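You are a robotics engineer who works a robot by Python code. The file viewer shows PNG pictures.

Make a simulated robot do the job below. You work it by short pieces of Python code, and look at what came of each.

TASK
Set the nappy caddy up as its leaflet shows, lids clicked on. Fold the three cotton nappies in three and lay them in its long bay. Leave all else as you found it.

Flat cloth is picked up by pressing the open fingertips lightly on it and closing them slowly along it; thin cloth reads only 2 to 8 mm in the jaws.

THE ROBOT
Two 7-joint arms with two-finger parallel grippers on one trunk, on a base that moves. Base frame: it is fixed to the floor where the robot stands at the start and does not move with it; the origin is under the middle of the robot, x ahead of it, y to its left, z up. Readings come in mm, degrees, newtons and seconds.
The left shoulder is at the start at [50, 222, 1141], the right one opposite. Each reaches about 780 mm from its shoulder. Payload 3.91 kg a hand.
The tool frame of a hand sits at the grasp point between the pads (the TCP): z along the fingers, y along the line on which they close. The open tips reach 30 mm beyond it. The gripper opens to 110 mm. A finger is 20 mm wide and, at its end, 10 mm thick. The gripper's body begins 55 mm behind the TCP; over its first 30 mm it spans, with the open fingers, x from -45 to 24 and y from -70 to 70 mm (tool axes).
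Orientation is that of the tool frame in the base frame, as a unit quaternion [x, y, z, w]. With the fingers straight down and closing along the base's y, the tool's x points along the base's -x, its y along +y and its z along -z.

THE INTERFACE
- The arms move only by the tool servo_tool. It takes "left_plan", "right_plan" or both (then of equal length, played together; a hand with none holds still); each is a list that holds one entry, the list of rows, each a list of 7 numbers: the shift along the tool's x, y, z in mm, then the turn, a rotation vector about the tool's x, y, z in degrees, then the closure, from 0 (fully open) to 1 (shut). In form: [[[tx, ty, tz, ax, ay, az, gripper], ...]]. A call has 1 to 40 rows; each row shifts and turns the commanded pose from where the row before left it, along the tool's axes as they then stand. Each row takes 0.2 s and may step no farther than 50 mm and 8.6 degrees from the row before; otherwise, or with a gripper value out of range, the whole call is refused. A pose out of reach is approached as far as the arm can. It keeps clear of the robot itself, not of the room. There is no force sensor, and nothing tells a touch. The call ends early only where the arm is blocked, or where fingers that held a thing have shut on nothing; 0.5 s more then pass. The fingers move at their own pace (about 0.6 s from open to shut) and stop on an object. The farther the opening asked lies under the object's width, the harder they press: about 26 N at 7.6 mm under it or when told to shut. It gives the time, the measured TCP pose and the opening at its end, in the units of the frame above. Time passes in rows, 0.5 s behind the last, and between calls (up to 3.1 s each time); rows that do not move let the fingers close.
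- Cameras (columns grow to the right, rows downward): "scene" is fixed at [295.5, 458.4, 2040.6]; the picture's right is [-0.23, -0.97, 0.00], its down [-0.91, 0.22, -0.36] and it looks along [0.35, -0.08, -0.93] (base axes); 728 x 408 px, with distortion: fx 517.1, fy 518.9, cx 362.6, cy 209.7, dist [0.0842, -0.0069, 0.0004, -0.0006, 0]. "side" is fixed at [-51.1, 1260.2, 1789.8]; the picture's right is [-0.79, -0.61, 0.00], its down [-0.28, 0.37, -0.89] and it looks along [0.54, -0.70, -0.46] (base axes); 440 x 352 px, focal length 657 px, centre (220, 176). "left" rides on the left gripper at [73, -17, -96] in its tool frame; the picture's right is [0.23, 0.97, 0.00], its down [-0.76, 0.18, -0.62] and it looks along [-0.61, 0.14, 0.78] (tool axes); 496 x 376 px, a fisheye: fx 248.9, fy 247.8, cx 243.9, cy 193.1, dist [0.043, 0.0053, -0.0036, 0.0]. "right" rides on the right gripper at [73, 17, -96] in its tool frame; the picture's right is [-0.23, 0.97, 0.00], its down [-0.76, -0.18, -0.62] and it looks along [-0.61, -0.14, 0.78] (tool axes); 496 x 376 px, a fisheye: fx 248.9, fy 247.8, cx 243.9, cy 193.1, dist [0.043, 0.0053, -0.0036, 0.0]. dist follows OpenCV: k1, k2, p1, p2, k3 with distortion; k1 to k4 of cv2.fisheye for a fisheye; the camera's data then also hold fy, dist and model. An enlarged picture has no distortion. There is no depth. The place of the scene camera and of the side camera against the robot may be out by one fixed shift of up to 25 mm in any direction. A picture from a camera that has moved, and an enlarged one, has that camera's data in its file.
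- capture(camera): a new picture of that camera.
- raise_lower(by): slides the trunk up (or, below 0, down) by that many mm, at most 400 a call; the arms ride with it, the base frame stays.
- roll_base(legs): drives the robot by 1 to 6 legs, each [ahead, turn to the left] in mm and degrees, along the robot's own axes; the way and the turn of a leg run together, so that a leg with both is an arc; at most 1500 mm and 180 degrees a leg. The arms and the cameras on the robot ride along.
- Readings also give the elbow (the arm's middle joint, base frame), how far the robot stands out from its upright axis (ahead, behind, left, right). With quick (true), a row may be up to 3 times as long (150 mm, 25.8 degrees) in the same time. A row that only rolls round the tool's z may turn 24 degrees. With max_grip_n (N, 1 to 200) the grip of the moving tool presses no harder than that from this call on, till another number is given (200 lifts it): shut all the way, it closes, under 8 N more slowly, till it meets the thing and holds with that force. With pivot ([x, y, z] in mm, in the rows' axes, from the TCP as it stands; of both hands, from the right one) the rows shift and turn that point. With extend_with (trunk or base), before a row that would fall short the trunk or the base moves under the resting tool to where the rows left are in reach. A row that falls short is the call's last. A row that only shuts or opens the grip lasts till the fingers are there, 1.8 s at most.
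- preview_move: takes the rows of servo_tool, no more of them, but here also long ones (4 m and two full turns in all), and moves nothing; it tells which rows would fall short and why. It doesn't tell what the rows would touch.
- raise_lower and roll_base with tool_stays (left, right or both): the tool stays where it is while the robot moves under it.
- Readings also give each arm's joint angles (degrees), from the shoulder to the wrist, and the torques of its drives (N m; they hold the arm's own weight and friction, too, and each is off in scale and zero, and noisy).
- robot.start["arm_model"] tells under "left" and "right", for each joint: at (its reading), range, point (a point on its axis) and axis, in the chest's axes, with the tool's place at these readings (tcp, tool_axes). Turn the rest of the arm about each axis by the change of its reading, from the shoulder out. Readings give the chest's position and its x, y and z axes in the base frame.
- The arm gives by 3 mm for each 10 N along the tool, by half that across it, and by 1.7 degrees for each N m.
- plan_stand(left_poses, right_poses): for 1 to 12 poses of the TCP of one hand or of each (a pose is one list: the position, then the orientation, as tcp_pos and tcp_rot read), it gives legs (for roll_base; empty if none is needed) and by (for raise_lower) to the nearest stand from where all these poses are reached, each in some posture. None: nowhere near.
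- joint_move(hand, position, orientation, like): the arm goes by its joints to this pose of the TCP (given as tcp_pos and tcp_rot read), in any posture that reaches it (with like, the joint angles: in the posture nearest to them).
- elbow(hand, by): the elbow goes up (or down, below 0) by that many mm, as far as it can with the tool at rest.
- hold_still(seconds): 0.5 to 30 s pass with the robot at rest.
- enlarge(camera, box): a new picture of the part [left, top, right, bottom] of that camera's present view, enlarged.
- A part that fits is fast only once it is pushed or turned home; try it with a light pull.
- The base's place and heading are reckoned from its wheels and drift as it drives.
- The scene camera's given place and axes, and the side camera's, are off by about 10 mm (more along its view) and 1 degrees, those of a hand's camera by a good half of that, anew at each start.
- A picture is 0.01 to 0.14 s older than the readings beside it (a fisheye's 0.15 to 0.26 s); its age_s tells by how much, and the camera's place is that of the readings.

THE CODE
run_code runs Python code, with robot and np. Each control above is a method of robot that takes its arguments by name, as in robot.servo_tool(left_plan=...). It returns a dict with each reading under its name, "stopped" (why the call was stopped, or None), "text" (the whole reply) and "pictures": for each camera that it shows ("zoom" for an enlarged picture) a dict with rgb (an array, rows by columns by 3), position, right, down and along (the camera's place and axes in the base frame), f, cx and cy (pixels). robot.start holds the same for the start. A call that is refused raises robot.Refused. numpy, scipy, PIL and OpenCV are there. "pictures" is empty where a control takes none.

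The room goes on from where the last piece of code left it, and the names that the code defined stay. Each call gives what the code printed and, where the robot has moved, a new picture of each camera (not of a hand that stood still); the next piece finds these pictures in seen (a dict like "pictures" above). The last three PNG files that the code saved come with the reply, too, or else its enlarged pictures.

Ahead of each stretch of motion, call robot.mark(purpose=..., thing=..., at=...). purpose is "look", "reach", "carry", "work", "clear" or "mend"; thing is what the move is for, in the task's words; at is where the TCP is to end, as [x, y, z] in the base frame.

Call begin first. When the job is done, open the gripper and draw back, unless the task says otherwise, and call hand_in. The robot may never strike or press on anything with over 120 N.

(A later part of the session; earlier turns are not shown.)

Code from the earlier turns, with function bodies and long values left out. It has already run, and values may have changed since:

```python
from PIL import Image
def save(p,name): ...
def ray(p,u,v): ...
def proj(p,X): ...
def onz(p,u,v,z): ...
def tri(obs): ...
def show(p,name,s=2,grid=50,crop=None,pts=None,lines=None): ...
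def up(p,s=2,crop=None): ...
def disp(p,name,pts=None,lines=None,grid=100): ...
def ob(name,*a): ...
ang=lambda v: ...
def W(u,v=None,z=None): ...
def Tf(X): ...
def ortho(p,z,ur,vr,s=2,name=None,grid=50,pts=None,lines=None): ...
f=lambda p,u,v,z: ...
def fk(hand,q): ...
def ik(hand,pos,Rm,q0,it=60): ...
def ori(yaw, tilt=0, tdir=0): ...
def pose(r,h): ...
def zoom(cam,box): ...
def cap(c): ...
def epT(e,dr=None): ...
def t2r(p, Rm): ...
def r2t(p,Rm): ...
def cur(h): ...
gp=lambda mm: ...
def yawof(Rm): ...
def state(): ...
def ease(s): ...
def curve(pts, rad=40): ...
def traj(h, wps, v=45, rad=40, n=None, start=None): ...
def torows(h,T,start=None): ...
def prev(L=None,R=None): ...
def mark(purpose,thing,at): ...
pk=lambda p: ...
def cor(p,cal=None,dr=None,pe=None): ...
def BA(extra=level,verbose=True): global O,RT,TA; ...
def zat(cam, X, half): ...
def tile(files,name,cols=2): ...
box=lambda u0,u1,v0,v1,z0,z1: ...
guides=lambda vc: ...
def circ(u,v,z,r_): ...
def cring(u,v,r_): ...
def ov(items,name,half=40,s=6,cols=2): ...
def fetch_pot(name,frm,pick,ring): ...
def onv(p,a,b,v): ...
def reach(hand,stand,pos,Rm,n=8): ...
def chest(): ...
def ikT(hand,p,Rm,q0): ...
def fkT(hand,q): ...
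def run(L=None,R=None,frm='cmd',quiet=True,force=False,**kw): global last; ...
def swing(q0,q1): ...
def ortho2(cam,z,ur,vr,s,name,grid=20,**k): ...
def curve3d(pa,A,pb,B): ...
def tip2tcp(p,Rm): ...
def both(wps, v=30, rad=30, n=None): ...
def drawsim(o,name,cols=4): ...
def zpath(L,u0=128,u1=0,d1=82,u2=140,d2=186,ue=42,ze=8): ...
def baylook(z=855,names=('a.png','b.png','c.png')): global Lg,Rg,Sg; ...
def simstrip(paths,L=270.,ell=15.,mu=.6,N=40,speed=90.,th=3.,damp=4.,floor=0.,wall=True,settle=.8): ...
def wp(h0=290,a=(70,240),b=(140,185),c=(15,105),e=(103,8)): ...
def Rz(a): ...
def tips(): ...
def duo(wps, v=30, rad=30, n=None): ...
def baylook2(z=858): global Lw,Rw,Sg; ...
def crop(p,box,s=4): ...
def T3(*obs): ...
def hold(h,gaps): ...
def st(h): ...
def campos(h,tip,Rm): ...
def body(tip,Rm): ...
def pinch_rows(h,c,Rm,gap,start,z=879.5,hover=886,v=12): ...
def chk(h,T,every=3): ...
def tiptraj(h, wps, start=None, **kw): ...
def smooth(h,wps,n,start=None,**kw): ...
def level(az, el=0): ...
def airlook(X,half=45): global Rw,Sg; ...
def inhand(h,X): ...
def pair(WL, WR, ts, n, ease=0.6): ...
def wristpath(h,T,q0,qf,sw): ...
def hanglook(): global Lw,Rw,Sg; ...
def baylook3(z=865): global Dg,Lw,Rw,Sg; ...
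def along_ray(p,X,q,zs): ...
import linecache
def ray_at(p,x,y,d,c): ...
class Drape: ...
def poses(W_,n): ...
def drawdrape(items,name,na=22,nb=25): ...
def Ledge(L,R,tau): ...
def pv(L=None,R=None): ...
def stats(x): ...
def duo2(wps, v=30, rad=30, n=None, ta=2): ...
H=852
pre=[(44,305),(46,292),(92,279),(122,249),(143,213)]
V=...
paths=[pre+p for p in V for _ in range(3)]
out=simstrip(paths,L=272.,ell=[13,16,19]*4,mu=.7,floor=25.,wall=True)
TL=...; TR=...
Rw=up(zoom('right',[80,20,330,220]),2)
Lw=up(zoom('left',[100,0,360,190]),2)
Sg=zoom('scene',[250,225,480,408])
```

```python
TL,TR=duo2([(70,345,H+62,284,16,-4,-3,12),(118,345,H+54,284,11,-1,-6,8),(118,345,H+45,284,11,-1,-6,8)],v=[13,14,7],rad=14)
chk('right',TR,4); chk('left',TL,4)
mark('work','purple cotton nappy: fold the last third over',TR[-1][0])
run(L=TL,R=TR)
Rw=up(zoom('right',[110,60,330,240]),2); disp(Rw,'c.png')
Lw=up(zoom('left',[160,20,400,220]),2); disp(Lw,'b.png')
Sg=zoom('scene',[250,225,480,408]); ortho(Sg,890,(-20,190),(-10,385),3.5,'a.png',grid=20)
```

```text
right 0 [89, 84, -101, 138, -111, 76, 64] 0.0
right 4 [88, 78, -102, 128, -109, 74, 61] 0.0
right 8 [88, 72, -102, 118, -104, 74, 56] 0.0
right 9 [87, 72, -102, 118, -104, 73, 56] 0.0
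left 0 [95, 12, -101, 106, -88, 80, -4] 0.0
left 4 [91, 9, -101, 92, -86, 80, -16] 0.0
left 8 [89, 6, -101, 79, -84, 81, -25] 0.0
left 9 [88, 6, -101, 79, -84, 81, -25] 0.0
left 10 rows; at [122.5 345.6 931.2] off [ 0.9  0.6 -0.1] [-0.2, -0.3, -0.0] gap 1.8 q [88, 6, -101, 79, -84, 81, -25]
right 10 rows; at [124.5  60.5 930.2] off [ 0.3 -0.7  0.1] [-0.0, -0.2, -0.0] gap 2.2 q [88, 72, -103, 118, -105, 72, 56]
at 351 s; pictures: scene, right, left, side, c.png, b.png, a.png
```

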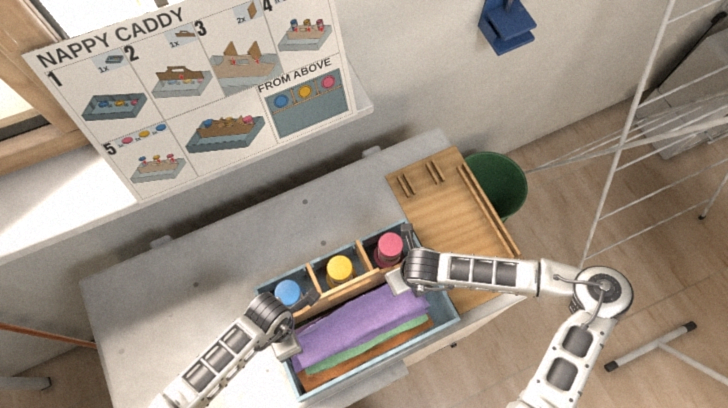

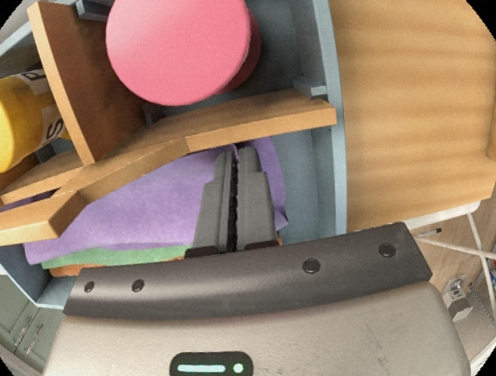

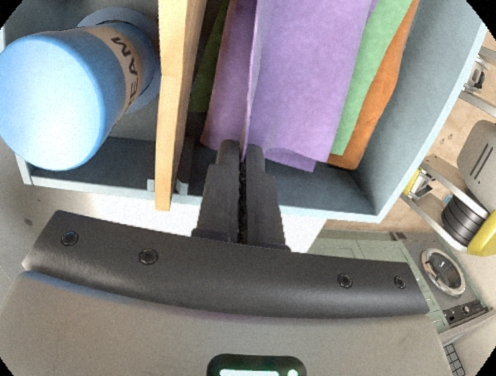

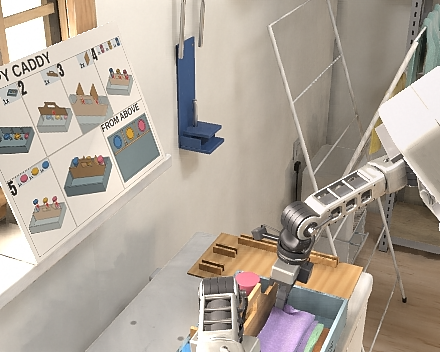

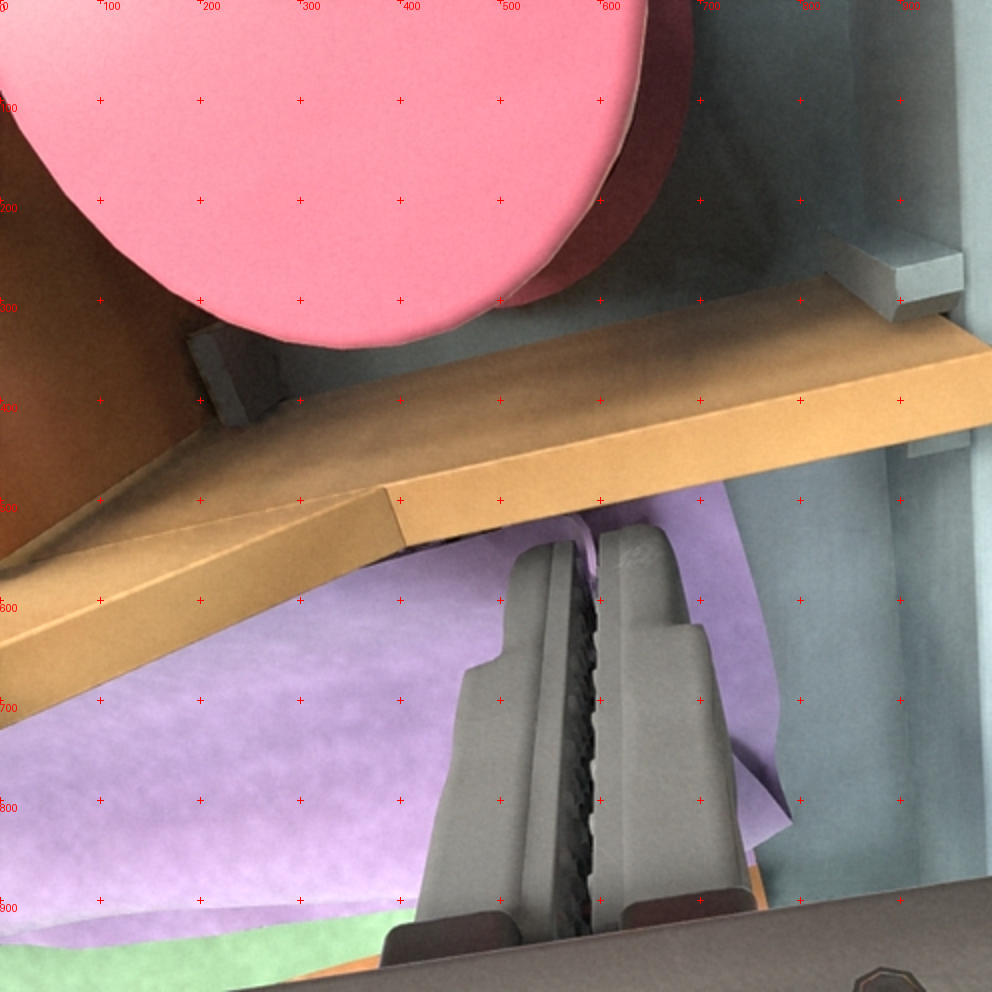

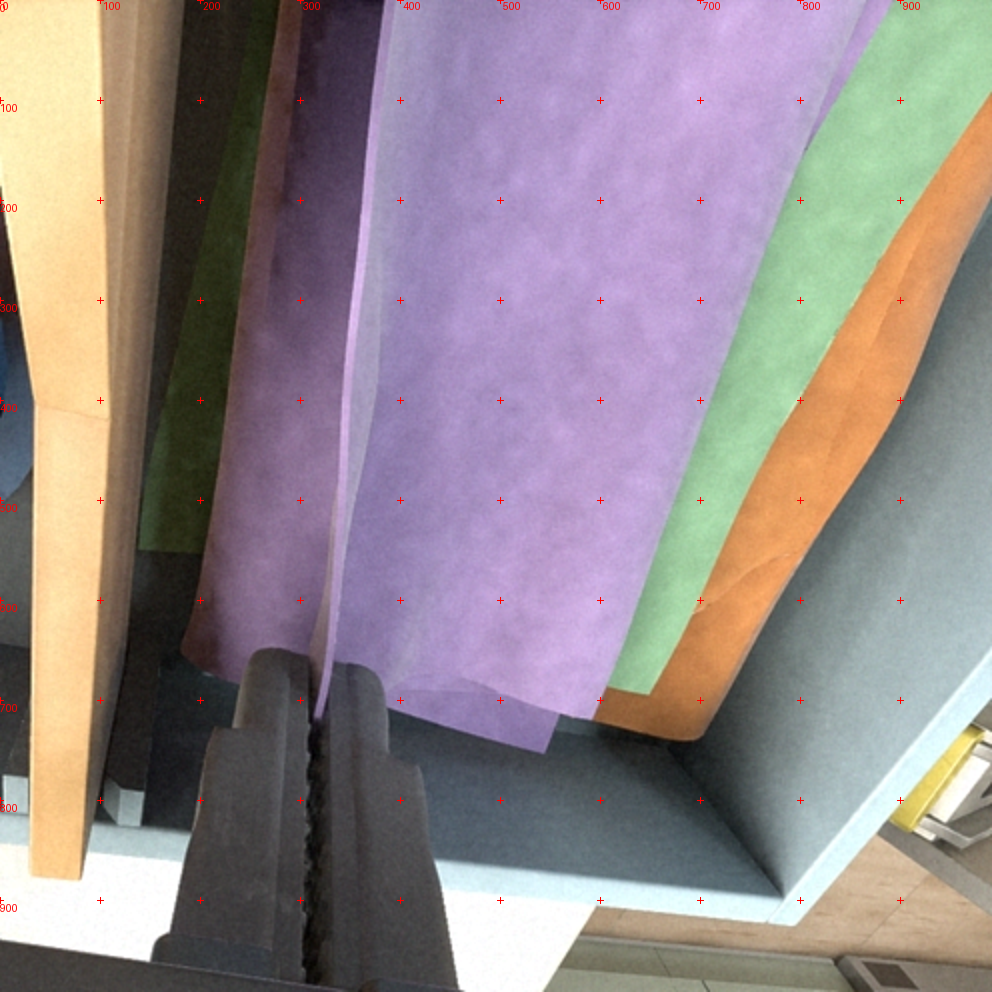

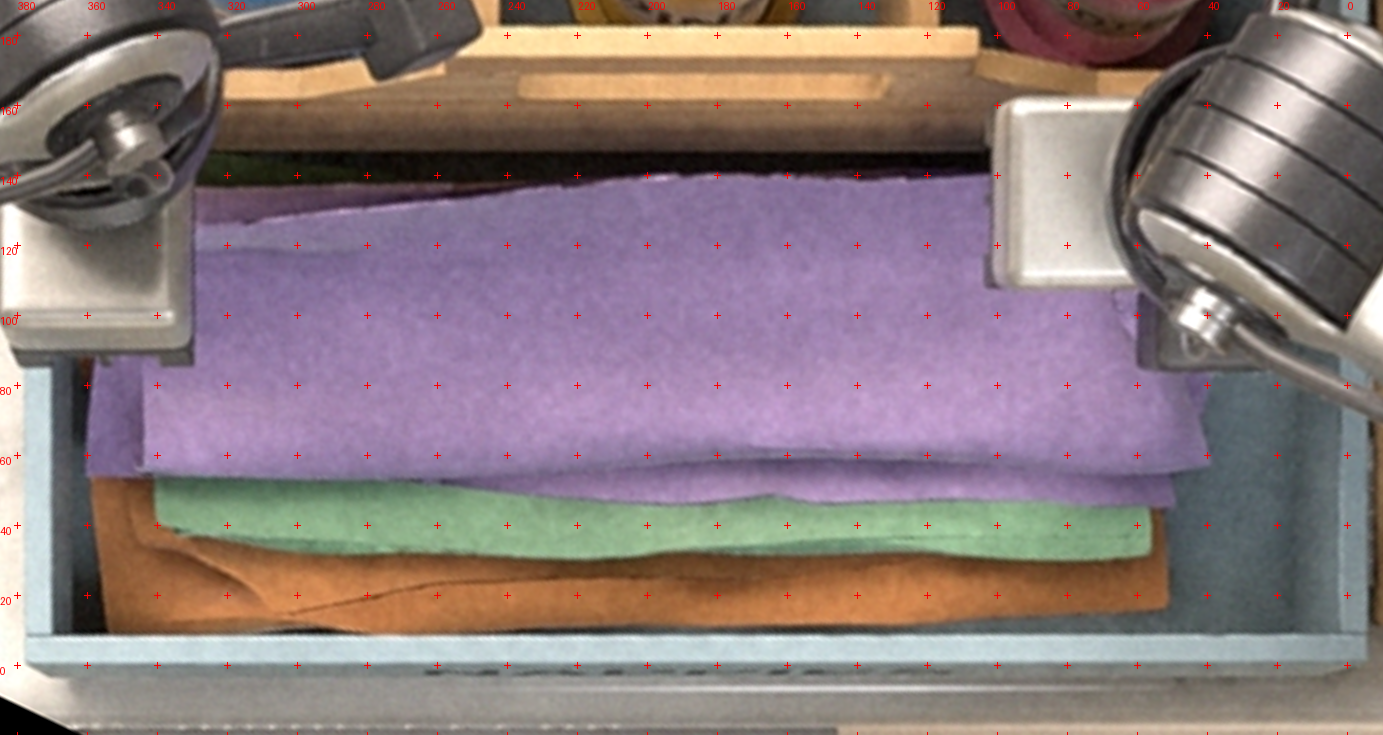

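```python
(pl,Rl),(pr,Rr)=tips()['left'],tips()['right']
mark('clear','purple cotton nappy',tip2tcp(pr+[-8,-6,60],Rr))
TL=[(tip2tcp(pl+d,Rl),Rl,gp(g)) for d,g in[([0,0,0],10),([0,0,0],20),([0,0,1],20),([0,0,4],20),([0,0,12],20),([-2,0,26],20),([-5,0,44],20),([-8,0,60],20)]]
TR=[(tip2tcp(pr+d,Rr),Rr,gp(g)) for d,g in[([0,-2,1],12),([0,-5,2],26),([0,-6,3],32),([0,-6,6],32),([0,-6,14],32),([-2,-6,28],32),([-5,-6,45],32),([-8,-6,60],32)]]
run(L=TL,R=TR)
Rw=up(zoom('right',[110,60,330,240]),2); disp(Rw,'c.png')
Lw=up(zoom('left',[160,20,400,220]),2); disp(Lw,'b.png')
Sg=zoom('scene',[250,225,480,408]); ortho(Sg,890,(-20,190),(-10,385),3.5,'a.png',grid=20)
```

```text
left 8 rows; at [114.  346.  991.4] off [0.4 1.  0.1] [0.0, -0.1, -0.1] gap 19.8 q [95, 8, -98, 83, -79, 85, -23]
right 8 rows; at [116.6  54.6 989.8] off [ 0.4 -0.6 -0.3] [-0.0, -0.2, -0.0] gap 32.4 q [99, 75, -103, 122, -97, 80, 54]
at 353 s; pictures: scene, right, left, side, c.png, b.png, a.png
```

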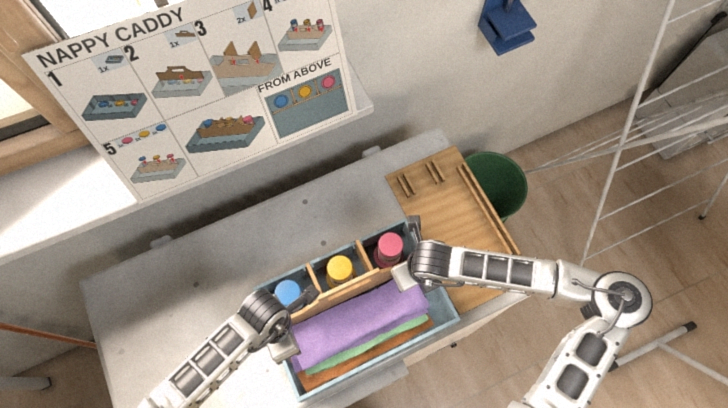

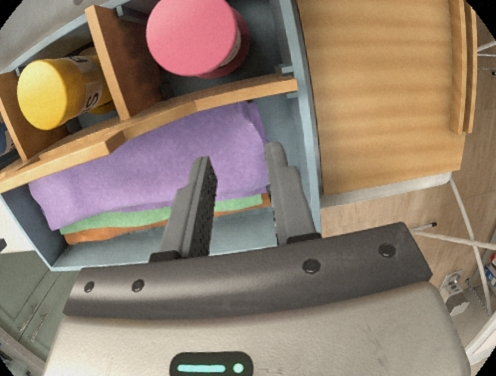

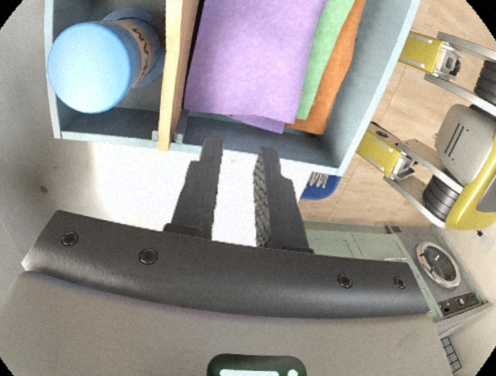

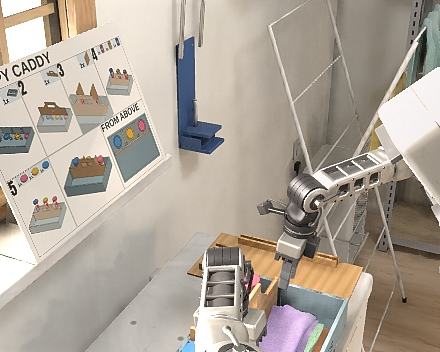

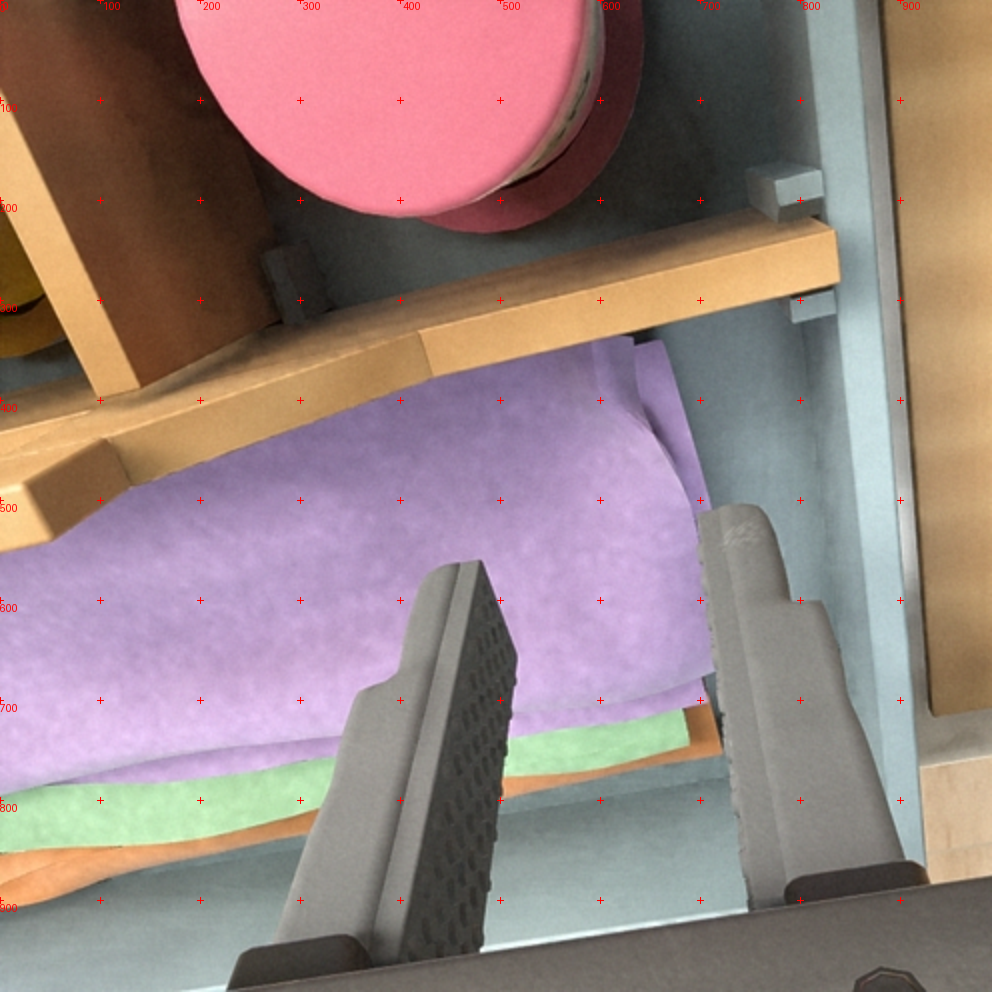

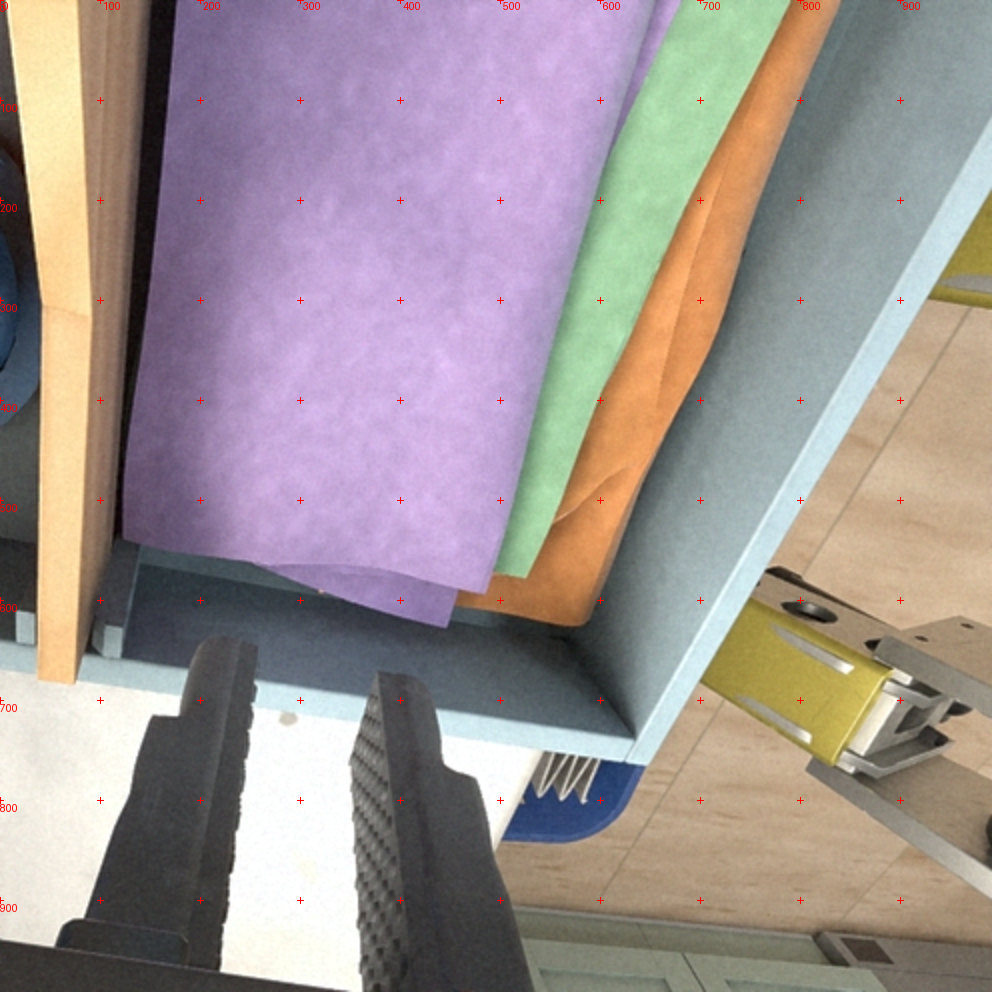

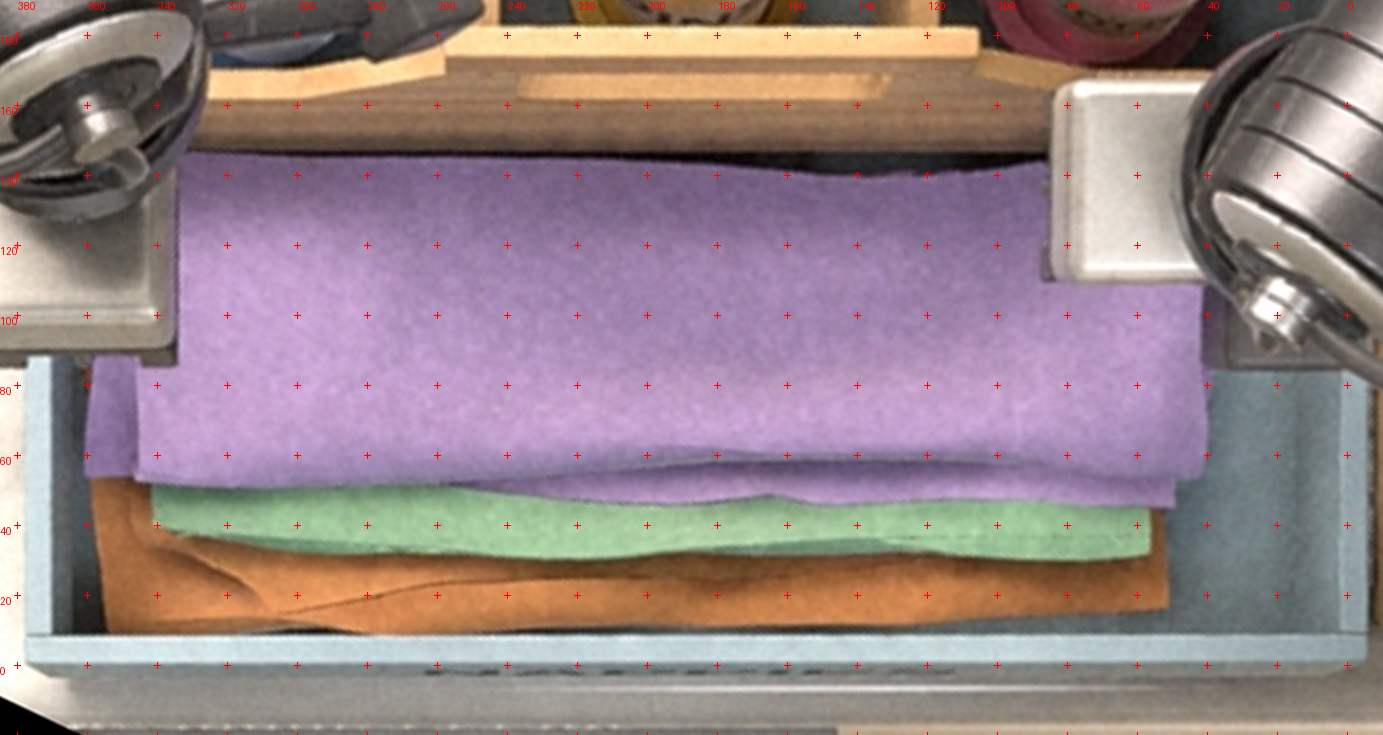

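```python
TL=tiptraj('left',[((100,365,1020),ori(90,0),30),((60,510,1075),ori(90,0),110)],v=35,rad=40)
TR=tiptraj('right',[((112,35,1020),ori(-180,5),40),((85,-110,1075),ori(-180,0),110)],v=35,rad=40,n=len(TL))
print(len(TL),pv(TL,TR))
mark('clear','nappy caddy',TR[-1][0])
run(L=TL,R=TR)
Sg=zoom('scene',[240,200,480,408]); disp(up(Sg,1.8),'a.png')
ortho(Sg,890,(-20,275),(-10,385),3.2,'b.png',grid=20)
Dg=up(zoom('side',[170,230,370,352]),2.6); disp(Dg,'c.png')
```

```text
8 every row is in reach
left 8 rows; at [  60.3  511.3 1109.2] off [ 0.3  1.3 -0.3] [-0.4, -0.2, -0.2] gap 110.2 q [107, 42, -90, 111, -74, 96, -28]
right 8 rows; at [  84.4 -110.2 1109.8] off [-0.6 -0.2  0.3] [0.1, -0.1, -0.2] gap 109.4 q [109, 91, -88, 104, -85, 110, 21]
at 355 s; pictures: scene, right, left, side, a.png, b.png, c.png
```

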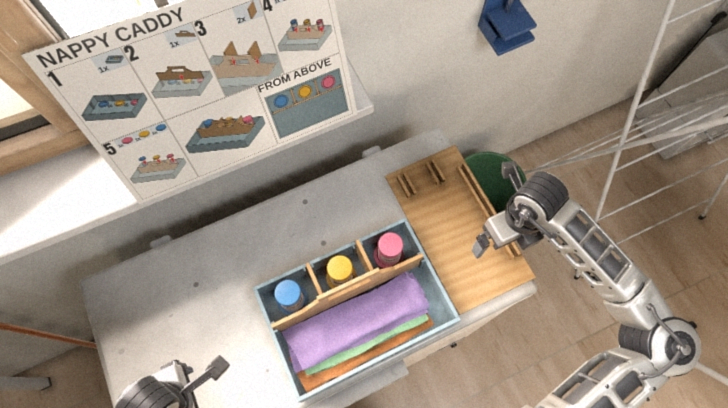

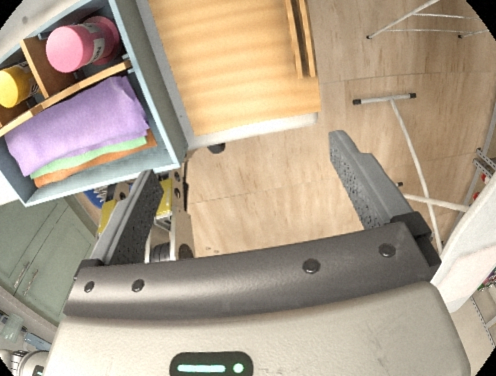

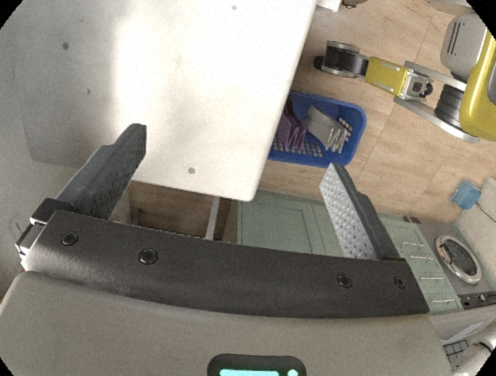

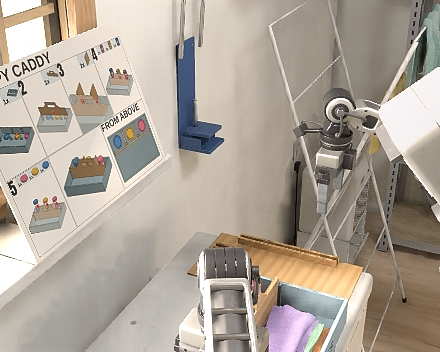

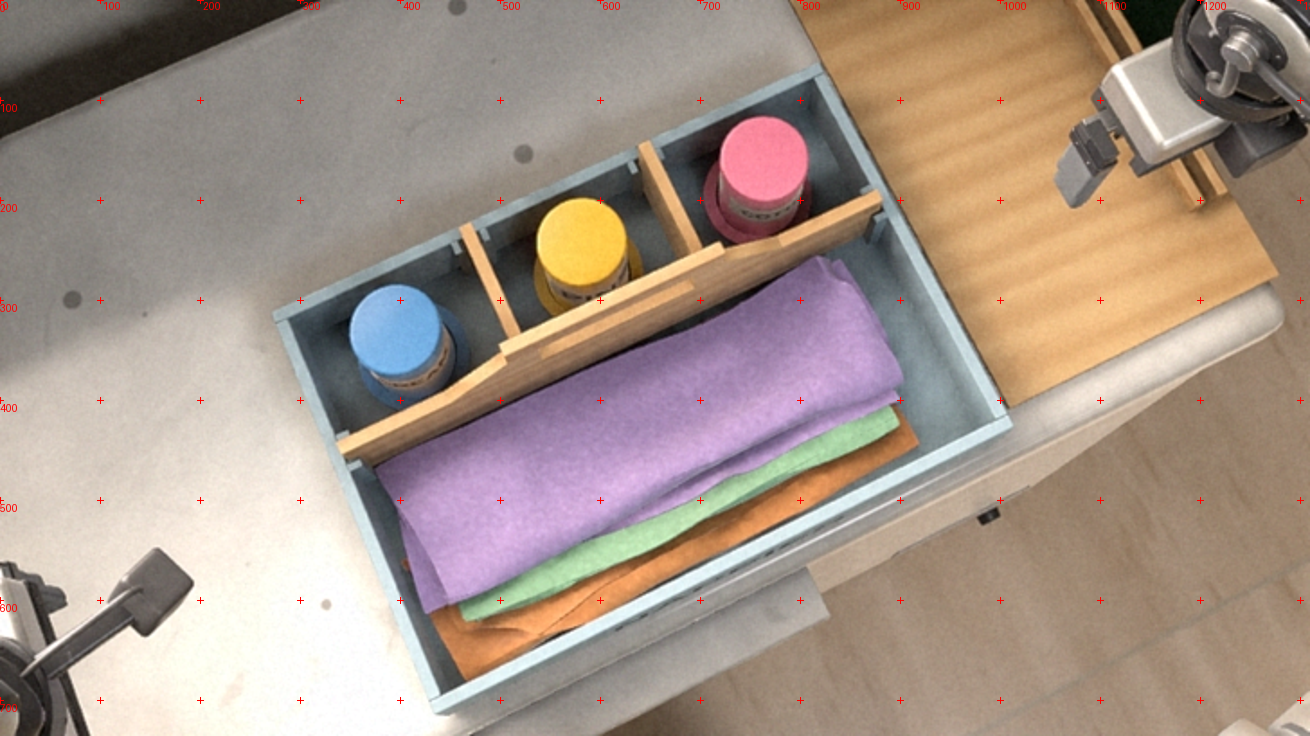

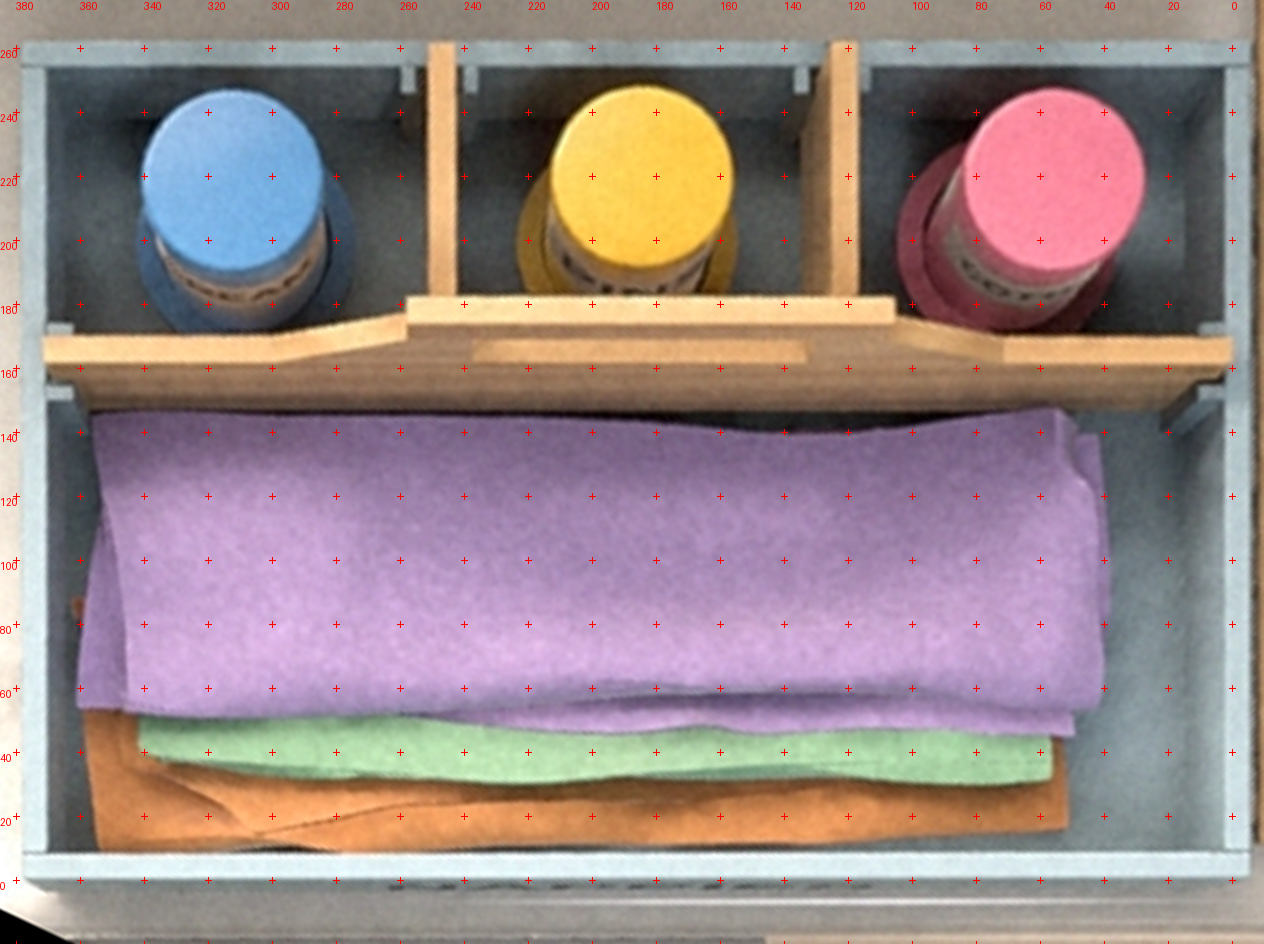

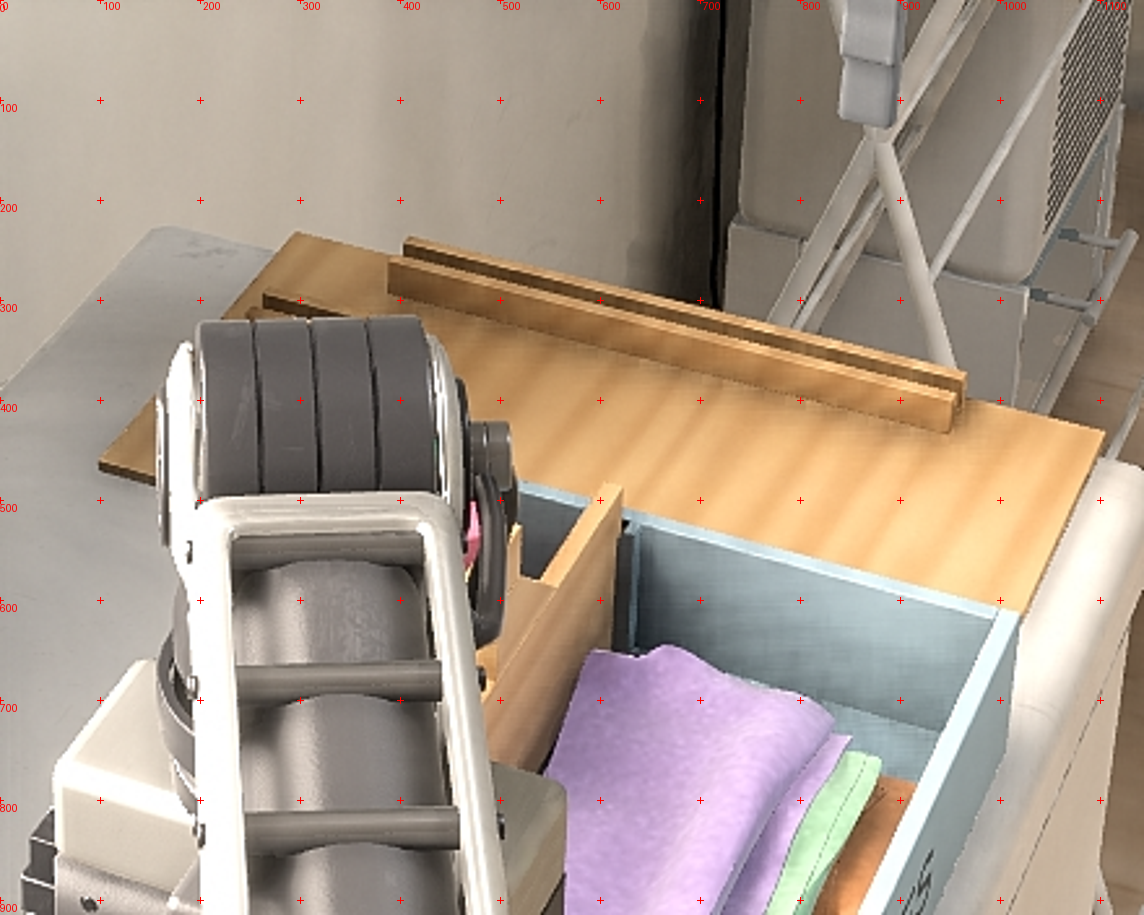

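```python
Rw=up(zoom('right',[0,0,200,200]),2); disp(Rw,'c.png')
S0=robot.start['pictures']['scene']['rgb']; S1=cap('scene')['rgb']
Image.fromarray(np.vstack([S0,S1])).resize((1092,1224)).save('a.png')
Su=up(Sg,1.8)
print(T3((Su,820,256),(Dg,590,652)),T3((Su,900,403),(Dg,851,737)),T3((Su,857,289),(Dg,668,645)))
disp(up(zoom('scene',[20,0,370,205]),1.8),'b.png')
```

```text
(array([148.8,  51.7, 881.7]), [0.7, 0.7]) (array([ 46.4,  48.1, 873.5]), [1.2, 1.2]) (array([120.2,  41.5, 886.8]), [2.0, 2.0])
at 355 s; pictures: c.png, a.png, b.png
```

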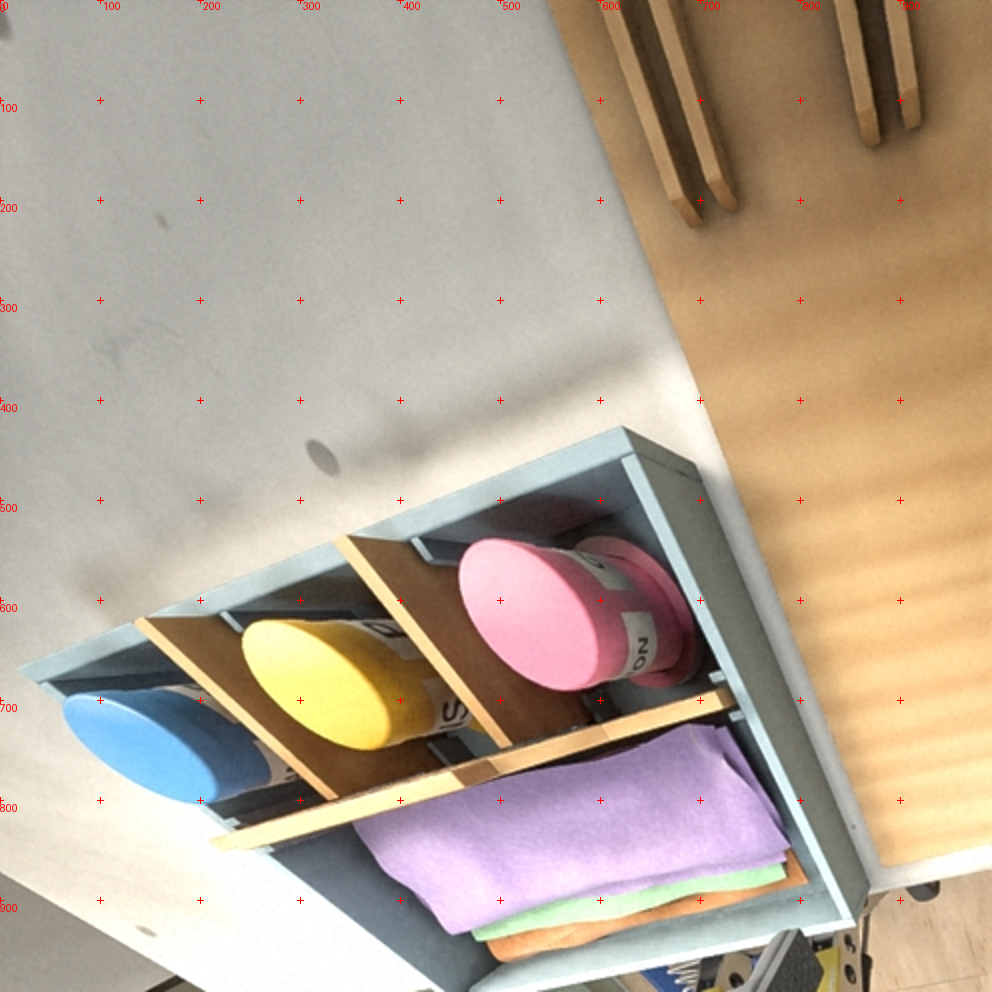

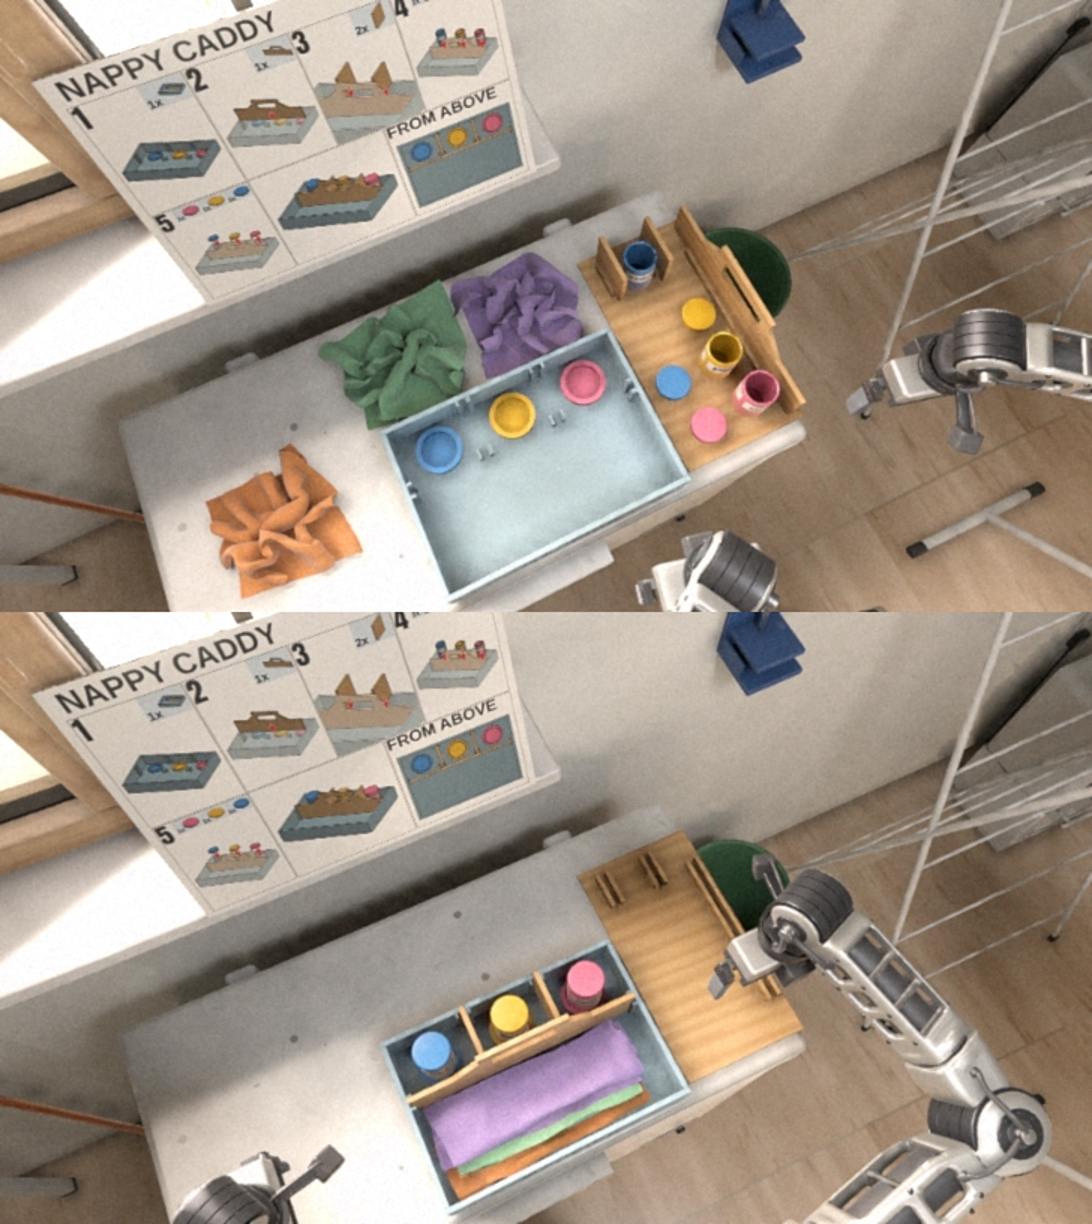

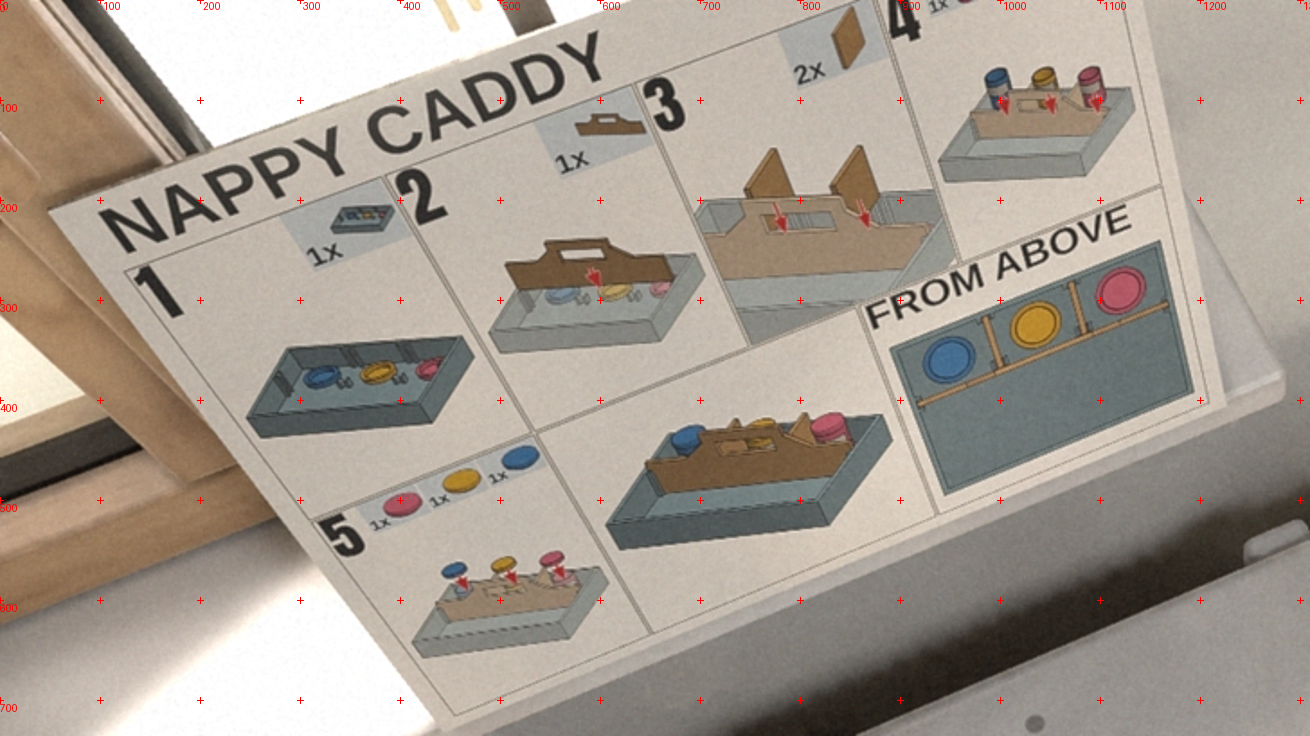

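Request:
hand_in()

```text
Handed in.
```

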